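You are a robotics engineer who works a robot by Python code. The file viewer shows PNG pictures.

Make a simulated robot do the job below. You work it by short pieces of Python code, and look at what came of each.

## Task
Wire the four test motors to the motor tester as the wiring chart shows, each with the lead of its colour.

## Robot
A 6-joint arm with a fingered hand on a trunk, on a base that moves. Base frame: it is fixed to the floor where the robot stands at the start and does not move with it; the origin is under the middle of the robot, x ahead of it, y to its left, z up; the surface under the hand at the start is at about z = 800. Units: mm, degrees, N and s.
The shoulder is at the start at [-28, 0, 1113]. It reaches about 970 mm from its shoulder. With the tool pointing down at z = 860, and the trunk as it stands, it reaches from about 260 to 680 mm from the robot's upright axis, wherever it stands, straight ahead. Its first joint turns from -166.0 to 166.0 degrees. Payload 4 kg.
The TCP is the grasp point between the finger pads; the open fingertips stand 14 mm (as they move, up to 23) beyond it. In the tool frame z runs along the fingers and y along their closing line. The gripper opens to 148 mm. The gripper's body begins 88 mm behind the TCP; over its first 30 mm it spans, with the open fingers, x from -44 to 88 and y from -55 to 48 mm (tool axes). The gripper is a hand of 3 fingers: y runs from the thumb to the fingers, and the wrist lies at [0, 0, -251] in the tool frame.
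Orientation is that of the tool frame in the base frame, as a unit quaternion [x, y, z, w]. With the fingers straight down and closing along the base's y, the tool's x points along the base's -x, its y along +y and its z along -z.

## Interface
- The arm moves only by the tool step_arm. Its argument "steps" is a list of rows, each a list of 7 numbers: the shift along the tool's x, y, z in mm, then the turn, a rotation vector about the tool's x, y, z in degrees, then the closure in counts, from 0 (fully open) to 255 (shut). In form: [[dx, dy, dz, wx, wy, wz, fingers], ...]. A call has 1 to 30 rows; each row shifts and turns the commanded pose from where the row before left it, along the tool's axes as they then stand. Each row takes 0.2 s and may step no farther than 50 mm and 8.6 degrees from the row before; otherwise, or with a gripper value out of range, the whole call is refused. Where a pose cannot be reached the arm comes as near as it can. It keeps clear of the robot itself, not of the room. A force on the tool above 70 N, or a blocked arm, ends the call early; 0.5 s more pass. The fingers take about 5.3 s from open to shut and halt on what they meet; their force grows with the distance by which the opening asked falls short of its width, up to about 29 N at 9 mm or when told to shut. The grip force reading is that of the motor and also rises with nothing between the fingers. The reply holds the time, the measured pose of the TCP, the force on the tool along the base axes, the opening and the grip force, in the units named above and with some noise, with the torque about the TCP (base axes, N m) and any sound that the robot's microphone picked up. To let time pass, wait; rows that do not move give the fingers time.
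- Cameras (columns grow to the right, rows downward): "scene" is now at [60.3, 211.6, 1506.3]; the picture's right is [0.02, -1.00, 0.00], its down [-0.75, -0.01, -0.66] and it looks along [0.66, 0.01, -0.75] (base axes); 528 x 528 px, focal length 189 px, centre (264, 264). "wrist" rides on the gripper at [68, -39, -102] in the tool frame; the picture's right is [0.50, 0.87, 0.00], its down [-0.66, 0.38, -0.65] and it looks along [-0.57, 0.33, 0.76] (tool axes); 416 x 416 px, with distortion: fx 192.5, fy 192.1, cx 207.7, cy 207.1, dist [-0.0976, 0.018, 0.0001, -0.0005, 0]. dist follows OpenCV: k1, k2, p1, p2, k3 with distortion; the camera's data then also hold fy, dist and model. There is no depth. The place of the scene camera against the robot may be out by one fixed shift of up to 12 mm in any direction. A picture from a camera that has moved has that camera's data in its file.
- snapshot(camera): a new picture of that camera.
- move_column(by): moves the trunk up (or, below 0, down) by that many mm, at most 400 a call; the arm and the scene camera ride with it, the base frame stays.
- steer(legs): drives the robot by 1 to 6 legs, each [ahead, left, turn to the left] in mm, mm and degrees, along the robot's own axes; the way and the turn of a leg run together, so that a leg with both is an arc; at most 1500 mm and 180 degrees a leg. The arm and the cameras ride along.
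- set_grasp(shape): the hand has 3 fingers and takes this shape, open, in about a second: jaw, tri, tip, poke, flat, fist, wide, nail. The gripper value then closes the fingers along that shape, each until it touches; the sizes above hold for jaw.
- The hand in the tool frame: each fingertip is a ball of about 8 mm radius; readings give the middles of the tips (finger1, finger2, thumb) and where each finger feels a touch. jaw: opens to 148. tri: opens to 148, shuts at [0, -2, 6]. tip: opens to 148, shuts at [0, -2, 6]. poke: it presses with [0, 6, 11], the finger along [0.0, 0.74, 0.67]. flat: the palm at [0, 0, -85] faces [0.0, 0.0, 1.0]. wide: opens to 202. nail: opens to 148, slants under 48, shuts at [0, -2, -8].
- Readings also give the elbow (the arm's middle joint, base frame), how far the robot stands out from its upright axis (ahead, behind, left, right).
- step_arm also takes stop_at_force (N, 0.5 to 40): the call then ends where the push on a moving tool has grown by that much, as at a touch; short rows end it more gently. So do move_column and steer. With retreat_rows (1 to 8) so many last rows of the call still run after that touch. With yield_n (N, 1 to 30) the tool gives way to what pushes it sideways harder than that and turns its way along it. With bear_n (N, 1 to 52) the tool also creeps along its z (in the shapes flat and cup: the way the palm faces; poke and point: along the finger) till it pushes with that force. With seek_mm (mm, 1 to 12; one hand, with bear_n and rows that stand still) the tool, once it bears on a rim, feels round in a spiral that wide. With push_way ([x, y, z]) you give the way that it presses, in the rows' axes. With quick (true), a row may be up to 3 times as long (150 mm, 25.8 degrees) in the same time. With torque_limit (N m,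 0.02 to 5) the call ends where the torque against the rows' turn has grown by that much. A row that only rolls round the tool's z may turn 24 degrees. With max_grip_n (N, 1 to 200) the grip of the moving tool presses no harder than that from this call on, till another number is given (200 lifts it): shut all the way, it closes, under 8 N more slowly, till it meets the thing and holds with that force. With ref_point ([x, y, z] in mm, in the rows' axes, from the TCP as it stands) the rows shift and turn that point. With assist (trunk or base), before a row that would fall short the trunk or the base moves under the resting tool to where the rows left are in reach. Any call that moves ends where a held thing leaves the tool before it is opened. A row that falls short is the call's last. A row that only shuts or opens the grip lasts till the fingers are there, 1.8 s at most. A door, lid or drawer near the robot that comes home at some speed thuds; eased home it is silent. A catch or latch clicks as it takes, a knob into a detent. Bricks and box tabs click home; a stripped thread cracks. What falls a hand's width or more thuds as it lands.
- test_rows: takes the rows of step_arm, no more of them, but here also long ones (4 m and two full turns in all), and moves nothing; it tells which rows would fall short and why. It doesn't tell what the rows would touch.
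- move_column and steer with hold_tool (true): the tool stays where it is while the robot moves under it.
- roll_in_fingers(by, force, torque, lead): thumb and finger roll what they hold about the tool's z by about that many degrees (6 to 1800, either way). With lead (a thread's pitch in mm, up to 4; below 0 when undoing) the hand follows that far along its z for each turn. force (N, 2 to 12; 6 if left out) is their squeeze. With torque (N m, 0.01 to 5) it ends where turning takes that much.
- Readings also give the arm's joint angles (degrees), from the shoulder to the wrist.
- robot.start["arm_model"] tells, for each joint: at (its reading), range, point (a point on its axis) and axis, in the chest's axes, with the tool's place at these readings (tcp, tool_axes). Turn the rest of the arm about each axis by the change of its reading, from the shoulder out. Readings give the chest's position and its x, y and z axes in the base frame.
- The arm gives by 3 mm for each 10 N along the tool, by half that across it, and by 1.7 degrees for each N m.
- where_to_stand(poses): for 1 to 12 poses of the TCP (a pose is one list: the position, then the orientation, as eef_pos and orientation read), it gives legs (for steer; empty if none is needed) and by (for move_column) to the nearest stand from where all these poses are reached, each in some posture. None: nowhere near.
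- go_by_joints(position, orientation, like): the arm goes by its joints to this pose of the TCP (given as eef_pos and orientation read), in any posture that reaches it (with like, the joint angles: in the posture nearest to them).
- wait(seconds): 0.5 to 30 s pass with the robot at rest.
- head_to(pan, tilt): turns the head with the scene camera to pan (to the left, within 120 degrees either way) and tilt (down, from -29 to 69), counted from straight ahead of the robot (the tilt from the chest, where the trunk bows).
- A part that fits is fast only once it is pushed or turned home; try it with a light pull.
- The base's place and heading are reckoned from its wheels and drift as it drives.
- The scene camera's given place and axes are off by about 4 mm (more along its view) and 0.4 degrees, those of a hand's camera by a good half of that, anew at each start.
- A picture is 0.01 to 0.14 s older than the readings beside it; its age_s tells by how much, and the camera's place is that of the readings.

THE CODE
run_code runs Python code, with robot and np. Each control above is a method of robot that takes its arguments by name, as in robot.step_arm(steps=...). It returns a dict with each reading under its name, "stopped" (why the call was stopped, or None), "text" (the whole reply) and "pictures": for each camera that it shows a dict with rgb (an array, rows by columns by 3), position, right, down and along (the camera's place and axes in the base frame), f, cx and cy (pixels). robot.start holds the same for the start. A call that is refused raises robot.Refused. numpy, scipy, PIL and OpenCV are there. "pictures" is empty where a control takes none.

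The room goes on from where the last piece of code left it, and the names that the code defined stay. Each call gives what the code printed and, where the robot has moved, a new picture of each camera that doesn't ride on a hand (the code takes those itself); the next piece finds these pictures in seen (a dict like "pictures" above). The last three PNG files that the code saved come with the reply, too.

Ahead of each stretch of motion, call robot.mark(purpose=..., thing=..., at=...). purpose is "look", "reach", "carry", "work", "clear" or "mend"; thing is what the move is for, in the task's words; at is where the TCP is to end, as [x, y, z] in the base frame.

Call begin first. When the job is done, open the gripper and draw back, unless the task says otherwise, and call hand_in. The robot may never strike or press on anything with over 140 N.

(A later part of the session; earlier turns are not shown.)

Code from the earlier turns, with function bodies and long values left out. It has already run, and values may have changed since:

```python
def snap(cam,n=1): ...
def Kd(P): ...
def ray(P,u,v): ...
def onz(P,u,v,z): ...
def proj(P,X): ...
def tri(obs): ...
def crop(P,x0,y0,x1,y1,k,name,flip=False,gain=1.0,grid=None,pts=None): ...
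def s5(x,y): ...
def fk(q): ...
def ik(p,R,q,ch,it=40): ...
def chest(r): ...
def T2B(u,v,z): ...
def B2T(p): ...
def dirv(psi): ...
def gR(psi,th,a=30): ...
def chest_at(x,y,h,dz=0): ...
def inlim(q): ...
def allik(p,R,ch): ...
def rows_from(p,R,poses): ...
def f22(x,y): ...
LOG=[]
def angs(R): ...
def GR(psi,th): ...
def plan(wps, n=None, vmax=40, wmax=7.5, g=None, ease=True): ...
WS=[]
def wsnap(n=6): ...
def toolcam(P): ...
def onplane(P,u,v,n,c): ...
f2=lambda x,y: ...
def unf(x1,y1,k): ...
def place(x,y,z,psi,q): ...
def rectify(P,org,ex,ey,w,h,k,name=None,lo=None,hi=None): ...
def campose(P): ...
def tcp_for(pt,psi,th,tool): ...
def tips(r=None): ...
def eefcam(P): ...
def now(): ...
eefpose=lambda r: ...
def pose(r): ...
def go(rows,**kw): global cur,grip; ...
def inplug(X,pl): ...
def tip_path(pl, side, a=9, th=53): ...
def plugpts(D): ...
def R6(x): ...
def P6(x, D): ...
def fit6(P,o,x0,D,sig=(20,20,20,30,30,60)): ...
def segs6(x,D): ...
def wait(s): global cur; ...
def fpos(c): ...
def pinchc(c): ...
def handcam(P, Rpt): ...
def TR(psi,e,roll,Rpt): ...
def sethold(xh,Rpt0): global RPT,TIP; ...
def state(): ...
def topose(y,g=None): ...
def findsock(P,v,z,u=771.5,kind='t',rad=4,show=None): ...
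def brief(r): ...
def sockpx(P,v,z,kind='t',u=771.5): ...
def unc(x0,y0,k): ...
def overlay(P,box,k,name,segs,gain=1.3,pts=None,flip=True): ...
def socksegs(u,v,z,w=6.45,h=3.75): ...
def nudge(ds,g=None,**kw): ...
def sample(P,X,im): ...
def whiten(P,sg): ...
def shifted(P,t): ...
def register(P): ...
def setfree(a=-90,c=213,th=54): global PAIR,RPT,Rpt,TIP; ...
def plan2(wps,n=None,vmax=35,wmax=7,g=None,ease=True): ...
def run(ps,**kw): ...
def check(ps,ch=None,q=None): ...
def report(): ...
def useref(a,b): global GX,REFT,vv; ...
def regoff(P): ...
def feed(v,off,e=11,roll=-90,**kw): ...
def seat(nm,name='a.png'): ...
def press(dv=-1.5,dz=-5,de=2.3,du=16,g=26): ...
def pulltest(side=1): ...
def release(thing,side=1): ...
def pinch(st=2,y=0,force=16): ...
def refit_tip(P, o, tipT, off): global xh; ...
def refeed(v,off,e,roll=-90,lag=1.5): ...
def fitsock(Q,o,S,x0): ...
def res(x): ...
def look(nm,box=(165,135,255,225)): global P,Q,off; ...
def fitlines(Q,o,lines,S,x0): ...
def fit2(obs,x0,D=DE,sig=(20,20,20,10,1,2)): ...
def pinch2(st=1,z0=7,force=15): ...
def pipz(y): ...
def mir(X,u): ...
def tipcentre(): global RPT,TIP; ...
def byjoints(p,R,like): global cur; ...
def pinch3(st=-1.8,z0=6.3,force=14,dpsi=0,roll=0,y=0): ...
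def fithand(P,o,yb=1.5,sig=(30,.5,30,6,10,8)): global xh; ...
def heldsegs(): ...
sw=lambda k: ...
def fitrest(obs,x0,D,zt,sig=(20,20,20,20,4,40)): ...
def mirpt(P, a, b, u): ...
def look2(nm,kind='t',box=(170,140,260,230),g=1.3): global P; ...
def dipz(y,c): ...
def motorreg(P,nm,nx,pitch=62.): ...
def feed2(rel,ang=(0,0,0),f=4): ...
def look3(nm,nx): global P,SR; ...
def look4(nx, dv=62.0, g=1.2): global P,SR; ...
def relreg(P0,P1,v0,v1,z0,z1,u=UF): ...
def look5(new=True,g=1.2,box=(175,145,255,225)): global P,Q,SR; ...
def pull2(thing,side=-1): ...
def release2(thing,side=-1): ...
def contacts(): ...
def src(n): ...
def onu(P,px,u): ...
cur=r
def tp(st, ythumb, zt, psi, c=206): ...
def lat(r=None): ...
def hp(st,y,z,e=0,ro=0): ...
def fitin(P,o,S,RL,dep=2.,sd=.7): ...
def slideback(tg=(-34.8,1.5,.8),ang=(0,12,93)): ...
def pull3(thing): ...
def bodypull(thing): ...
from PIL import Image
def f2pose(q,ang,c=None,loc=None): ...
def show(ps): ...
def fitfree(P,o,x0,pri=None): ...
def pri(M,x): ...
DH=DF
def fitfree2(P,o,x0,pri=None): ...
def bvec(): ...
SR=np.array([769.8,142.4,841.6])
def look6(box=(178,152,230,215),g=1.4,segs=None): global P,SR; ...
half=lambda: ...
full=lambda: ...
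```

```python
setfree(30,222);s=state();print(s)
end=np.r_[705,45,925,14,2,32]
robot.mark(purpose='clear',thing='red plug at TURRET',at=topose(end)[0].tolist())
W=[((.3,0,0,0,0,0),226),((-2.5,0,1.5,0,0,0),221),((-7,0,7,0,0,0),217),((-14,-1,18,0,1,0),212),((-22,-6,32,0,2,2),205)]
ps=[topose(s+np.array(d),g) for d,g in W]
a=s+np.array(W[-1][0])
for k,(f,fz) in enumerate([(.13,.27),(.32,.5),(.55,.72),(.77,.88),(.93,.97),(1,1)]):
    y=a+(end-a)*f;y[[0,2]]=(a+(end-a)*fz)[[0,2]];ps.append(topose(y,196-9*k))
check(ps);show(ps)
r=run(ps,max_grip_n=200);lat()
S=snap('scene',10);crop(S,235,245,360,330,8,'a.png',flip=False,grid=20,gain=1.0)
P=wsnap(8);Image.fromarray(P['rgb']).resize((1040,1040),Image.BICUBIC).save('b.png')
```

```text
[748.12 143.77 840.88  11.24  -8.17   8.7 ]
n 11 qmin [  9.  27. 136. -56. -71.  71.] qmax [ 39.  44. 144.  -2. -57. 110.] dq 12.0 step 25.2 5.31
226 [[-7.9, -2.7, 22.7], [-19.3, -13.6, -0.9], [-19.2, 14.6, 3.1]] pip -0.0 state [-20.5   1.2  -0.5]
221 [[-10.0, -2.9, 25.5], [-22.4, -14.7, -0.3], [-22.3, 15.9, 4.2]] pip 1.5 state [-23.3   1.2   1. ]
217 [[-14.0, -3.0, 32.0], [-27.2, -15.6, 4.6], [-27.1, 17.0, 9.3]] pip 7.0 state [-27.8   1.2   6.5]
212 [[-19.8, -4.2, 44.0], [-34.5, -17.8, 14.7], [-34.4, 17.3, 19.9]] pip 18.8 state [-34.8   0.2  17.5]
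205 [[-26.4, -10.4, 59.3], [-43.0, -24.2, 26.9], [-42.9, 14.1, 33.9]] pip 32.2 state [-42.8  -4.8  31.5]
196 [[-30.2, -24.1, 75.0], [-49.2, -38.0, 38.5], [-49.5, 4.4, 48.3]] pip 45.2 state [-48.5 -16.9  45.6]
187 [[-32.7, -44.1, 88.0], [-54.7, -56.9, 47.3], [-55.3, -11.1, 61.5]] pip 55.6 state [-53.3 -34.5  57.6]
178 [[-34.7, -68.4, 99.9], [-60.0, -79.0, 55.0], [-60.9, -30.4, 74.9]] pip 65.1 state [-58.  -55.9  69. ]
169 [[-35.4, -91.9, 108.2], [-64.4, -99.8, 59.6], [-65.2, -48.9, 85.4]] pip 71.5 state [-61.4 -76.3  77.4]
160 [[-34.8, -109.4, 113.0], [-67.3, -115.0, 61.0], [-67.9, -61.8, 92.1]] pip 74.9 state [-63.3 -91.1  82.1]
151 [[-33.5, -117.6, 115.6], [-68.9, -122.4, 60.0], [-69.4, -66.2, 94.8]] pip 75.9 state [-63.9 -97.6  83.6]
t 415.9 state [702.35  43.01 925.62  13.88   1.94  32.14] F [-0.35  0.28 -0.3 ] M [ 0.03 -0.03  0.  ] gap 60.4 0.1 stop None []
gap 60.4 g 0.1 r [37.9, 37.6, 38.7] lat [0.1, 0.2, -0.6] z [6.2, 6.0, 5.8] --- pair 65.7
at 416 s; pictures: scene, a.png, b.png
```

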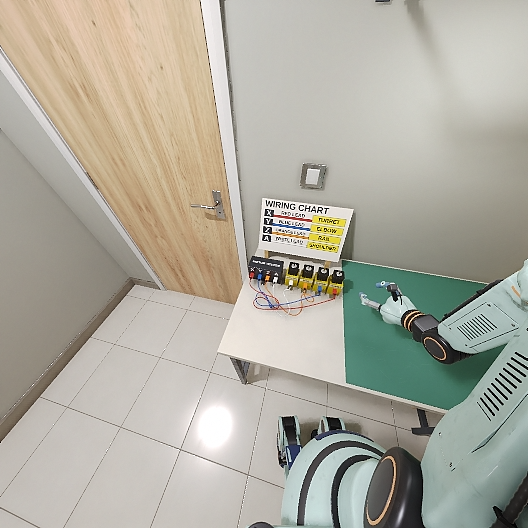

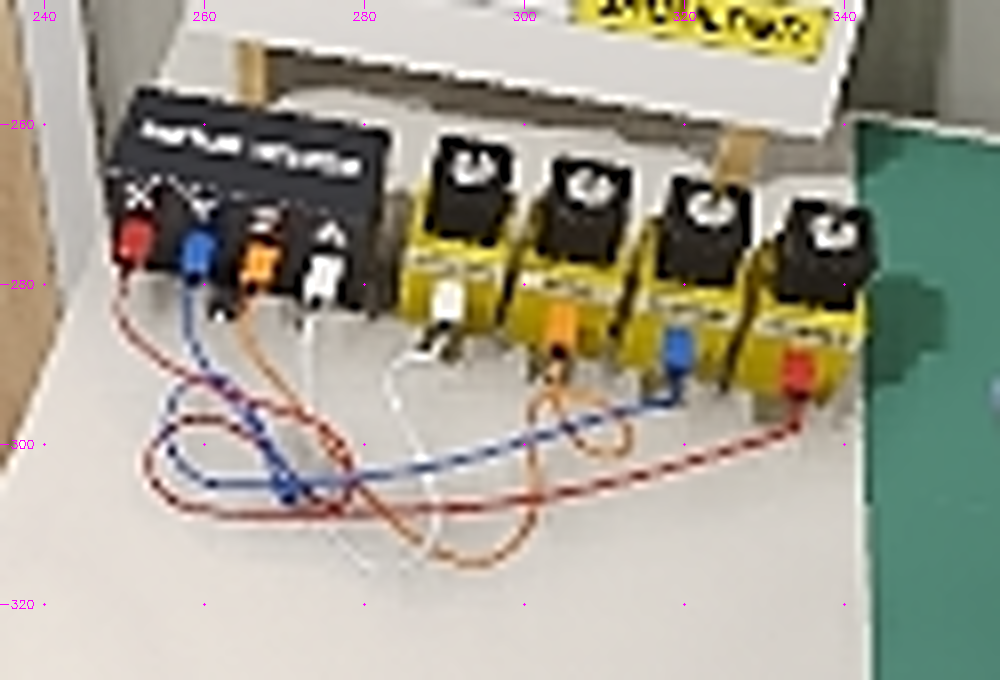

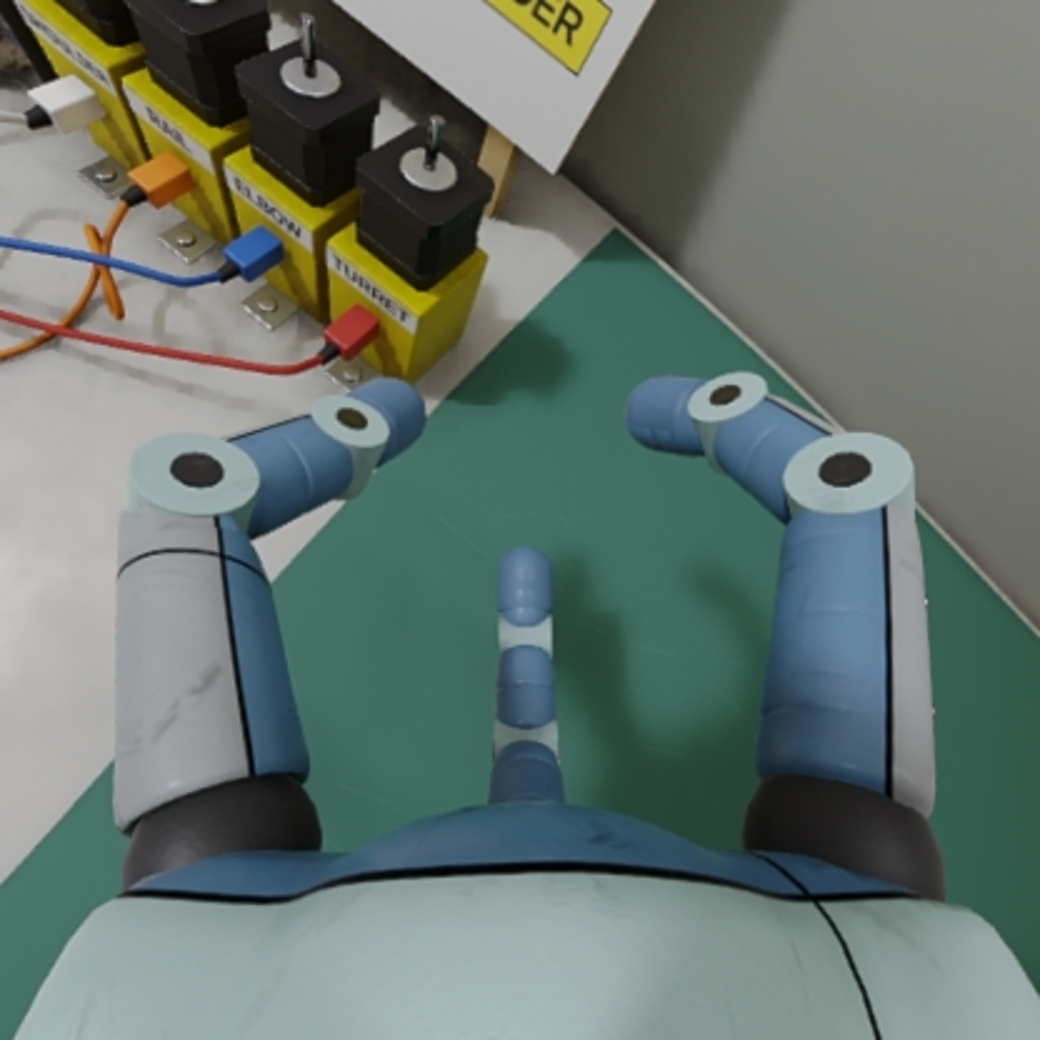

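```python
S=snap('scene',20)
crop(S,240,192,360,305,9,'a.png',flip=False,grid=40,gain=1.0)
cand=[]
for i,Q in enumerate(WS):
    X=T2B(760,505,843);d=X-Q['position']
    if d@Q['along']>0.55*np.linalg.norm(d):
        uv=proj(Q,[X])[0]
        if 8<uv[0]<408 and 8<uv[1]<408: cand.append((i,Q['r']['time_s'],uv.round().tolist(),round(float(np.linalg.norm(d)))))
print(LOG[104]['time_s']);print([c for c in cand if c[1]>=LOG[103]['time_s']])
```

```text
217.1
[(96, 217.1, [183.0, 173.0], 168), (101, 230.1, [119.0, 187.0], 298), (102, 231.8, [113.0, 193.0], 296), (103, 233.3, [113.0, 194.0], 294), (104, 234.8, [110.0, 191.0], 294), (105, 236.3, [109.0, 193.0], 295), (106, 237.8, [99.0, 209.0], 292), (107, 239.1, [99.0, 209.0], 290), (108, 240.8, [114.0, 203.0], 336), (133, 294.6, [110.0, 198.0], 360), (134, 296.4, [100.0, 206.0], 354), (135, 298.6, [96.0, 214.0], 353), (136, 299.5, [93.0, 214.0], 354), (137, 301.4, [96.0, 210.0], 351), (138, 302.9, [97.0, 208.0], 350), (139, 303.8, [97.0, 209.0], 349), (140, 305.3, [96.0, 213.0], 347), (141, 306.0, [95.0, 213.0], 347), (142, 307.2, [95.0, 213.0], 348), (143, 308.1, [96.0, 213.0], 348), (144, 311.1, [110.0, 209.0], 393), (149, 326.7, [100.0, 193.0], 418), (150, 330.2, [101.0, 192.0], 419), (151, 332.0, [92.0, 190.0], 415), (152, 333.5, [89.0, 188.0], 416), (153, 335.4, [86.0, 213.0], 409), (154, 336.4, [85.0, 214.0], 409), (155, 338.5, [83.0, 215.0], 410), (156, 339.8, [76.0, 211.0], 412), (157, 341.0, [76.0, 211.0], 412), (158, 343.5, [62.0, 202.0], 410), (159, 344.3, [62.0, 203.0], 410), (160, 345.7, [62.0, 205.0], 409), (161, 346.8, [87.0, 212.0], 410), (162, 348.3, [87.0, 212.0], 410), (163, 350.0, [86.0, 212.0], 408), (164, 351.7, [83.0, 214.0], 407), (165, 352.8, [75.0, 210.0], 405), (166, 353.5, [76.0, 209.0], 406), (167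, 355.2, [77.0, 209.0], 407), (168, 359.6, [75.0, 215.0], 405), (169, 361.9, [90.0, 209.0], 448), (173, 375.5, [86.0, 198.0], 474), (174, 377.2, [73.0, 188.0], 470), (175, 379.6, [71.0, 188.0], 471), (176, 380.9, [70.0, 187.0], 470), (177, 382.0, [68.0, 188.0], 469), (178, 382.0, [68.0, 188.0], 469), (179, 382.9, [69.0, 189.0], 469), (180, 384.1, [75.0, 202.0], 472), (181, 385.4, [77.0, 215.0], 467), (182, 385.4, [77.0, 215.0], 467), (183, 386.4, [79.0, 215.0], 468), (184, 386.4, [79.0, 215.0], 468), (185, 387.5, [79.0, 216.0], 474), (186, 387.5, [79.0, 216.0], 474), (187, 388.8, [71.0, 212.0], 457), (188, 388.8, [71.0, 212.0], 457), (189, 390.0, [72.0, 213.0], 462), (190, 390.0, [72.0, 213.0], 462), (191, 391.5, [59.0, 201.0], 464), (192, 391.5, [59.0, 201.0], 464)]
at 416 s; pictures: a.png
```

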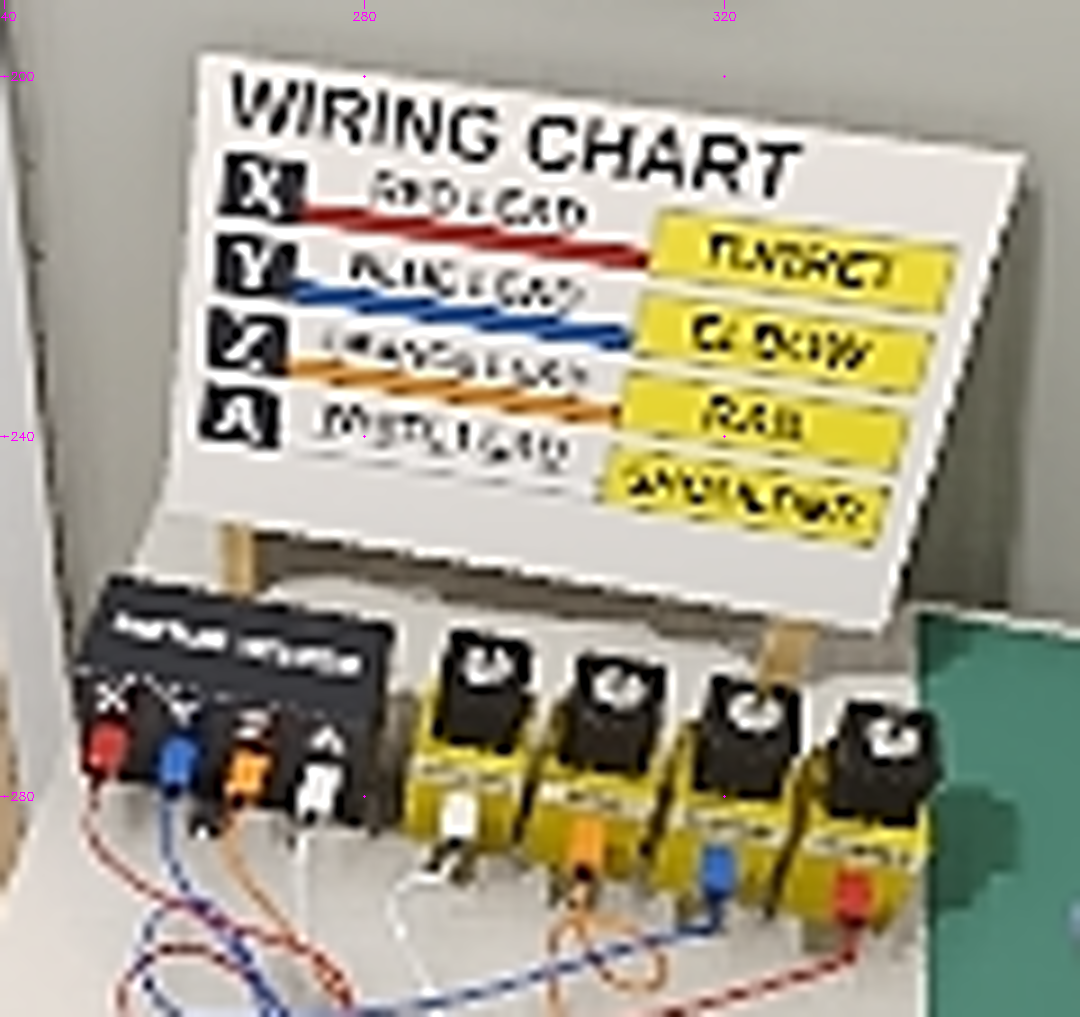

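```python
def around(Q,X,h,k,gain=1.5):
    uv=proj(Q,[X])[0].round().astype(int);a=np.clip(Q['rgb'].astype(float)*gain,0,255).astype(np.uint8)
    return Image.fromarray(a).crop((uv[0]-h,uv[1]-h,uv[0]+h,uv[1]+h)).resize((k,k),Image.BICUBIC)
X=T2B(760,455,843)
im=Image.new('RGB',(1100,1100))
for j,(i,h) in enumerate([(101,32),(144,24),(185,18),(190,18)]): im.paste(around(WS[i],X,h,550),((j%2)*550,(j//2)*550))
im.save('a.png');around(WS[96],T2B(760,490,843),60,960).save('b.png')
a=S['rgb'].astype(float)
for nm,(cx,cy),f in [('red',(251,274),lambda q:q[...,0]-q[...,1]),('blue',(259,276),lambda q:q[...,2]-q[...,0]),('orange',(267,277),lambda q:q[...,0]-q[...,2]),('white',(275,279),lambda q:q.mean(2)-80)]:
    q=a[cy-4:cy+4,cx-3:cx+4];w=np.clip(f(q)-30,0,None);yy,xx=np.mgrid[cy-4:cy+4,cx-3:cx+4]
    c=((w*xx).sum()/w.sum(),(w*yy).sum()/w.sum());print(nm,np.round(c,2),B2T(onz(S,*c,843)))
```

```text
red [251.31 274.54] [758.57 508.38 843.  ]
blue [259.28 276.05] [758.59 471.58 843.  ]
orange [267.   277.47] [758.79 436.41 843.  ]
white [274.9 279.1] [758.09 400.71 843.  ]
at 416 s; pictures: a.png, b.png
```

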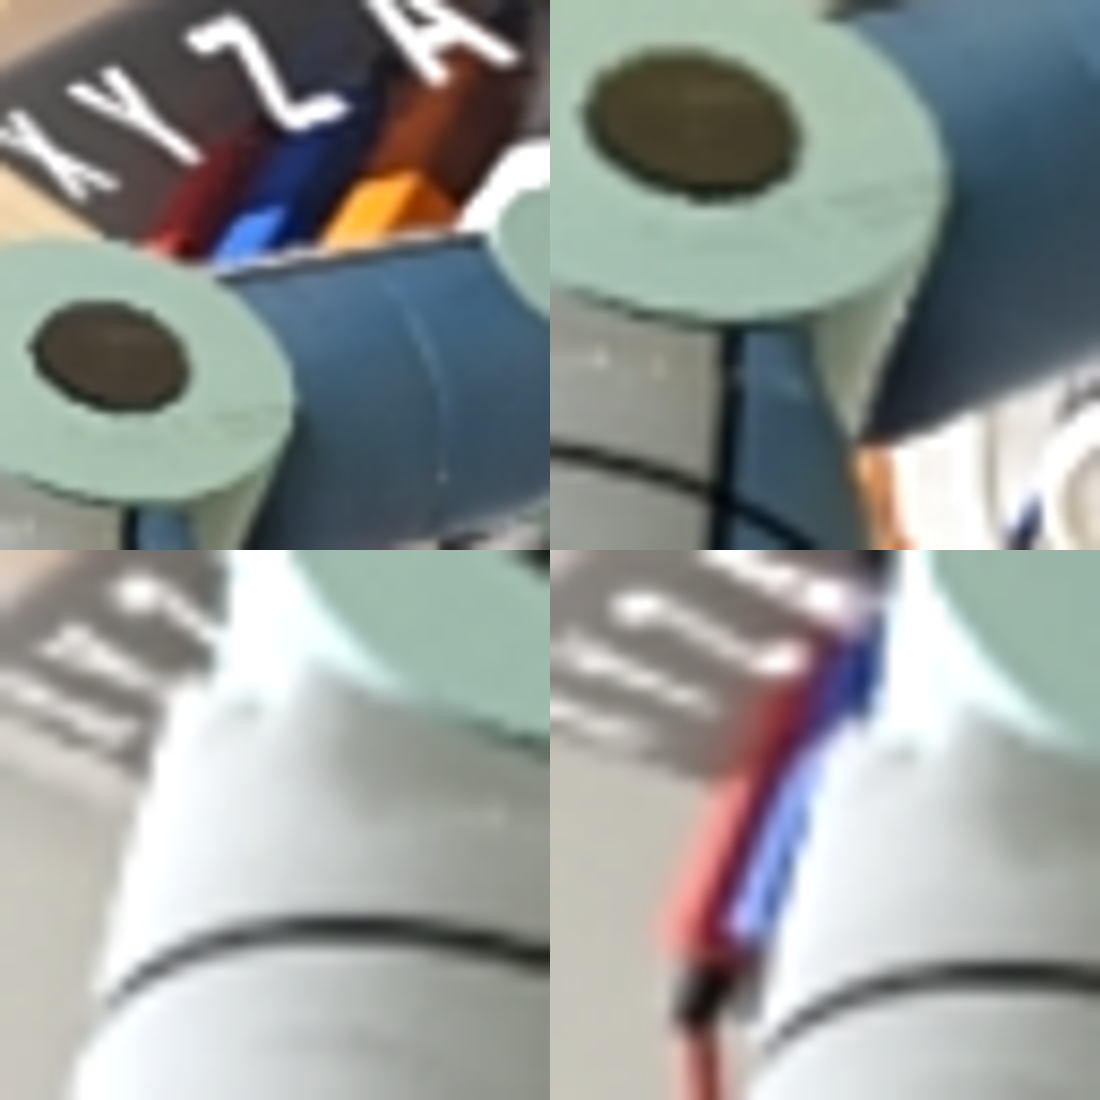

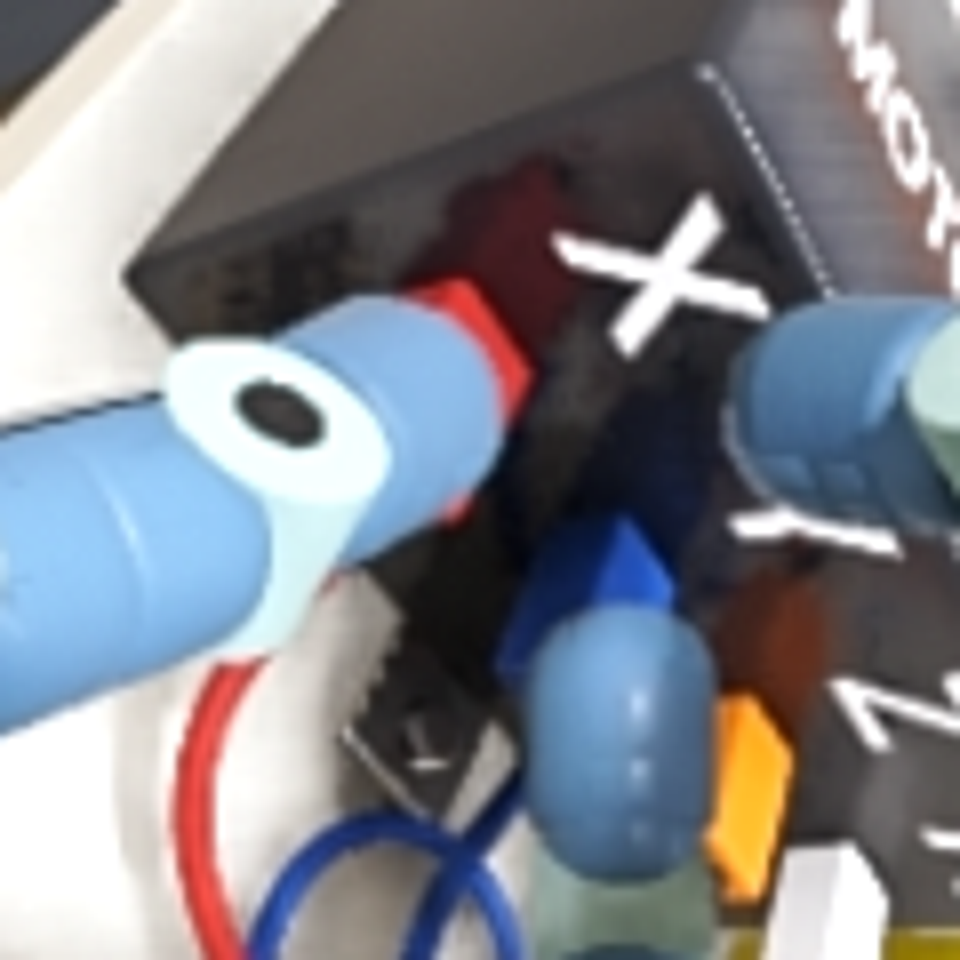

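Request:
hand_in()

```text
Handed in.
```

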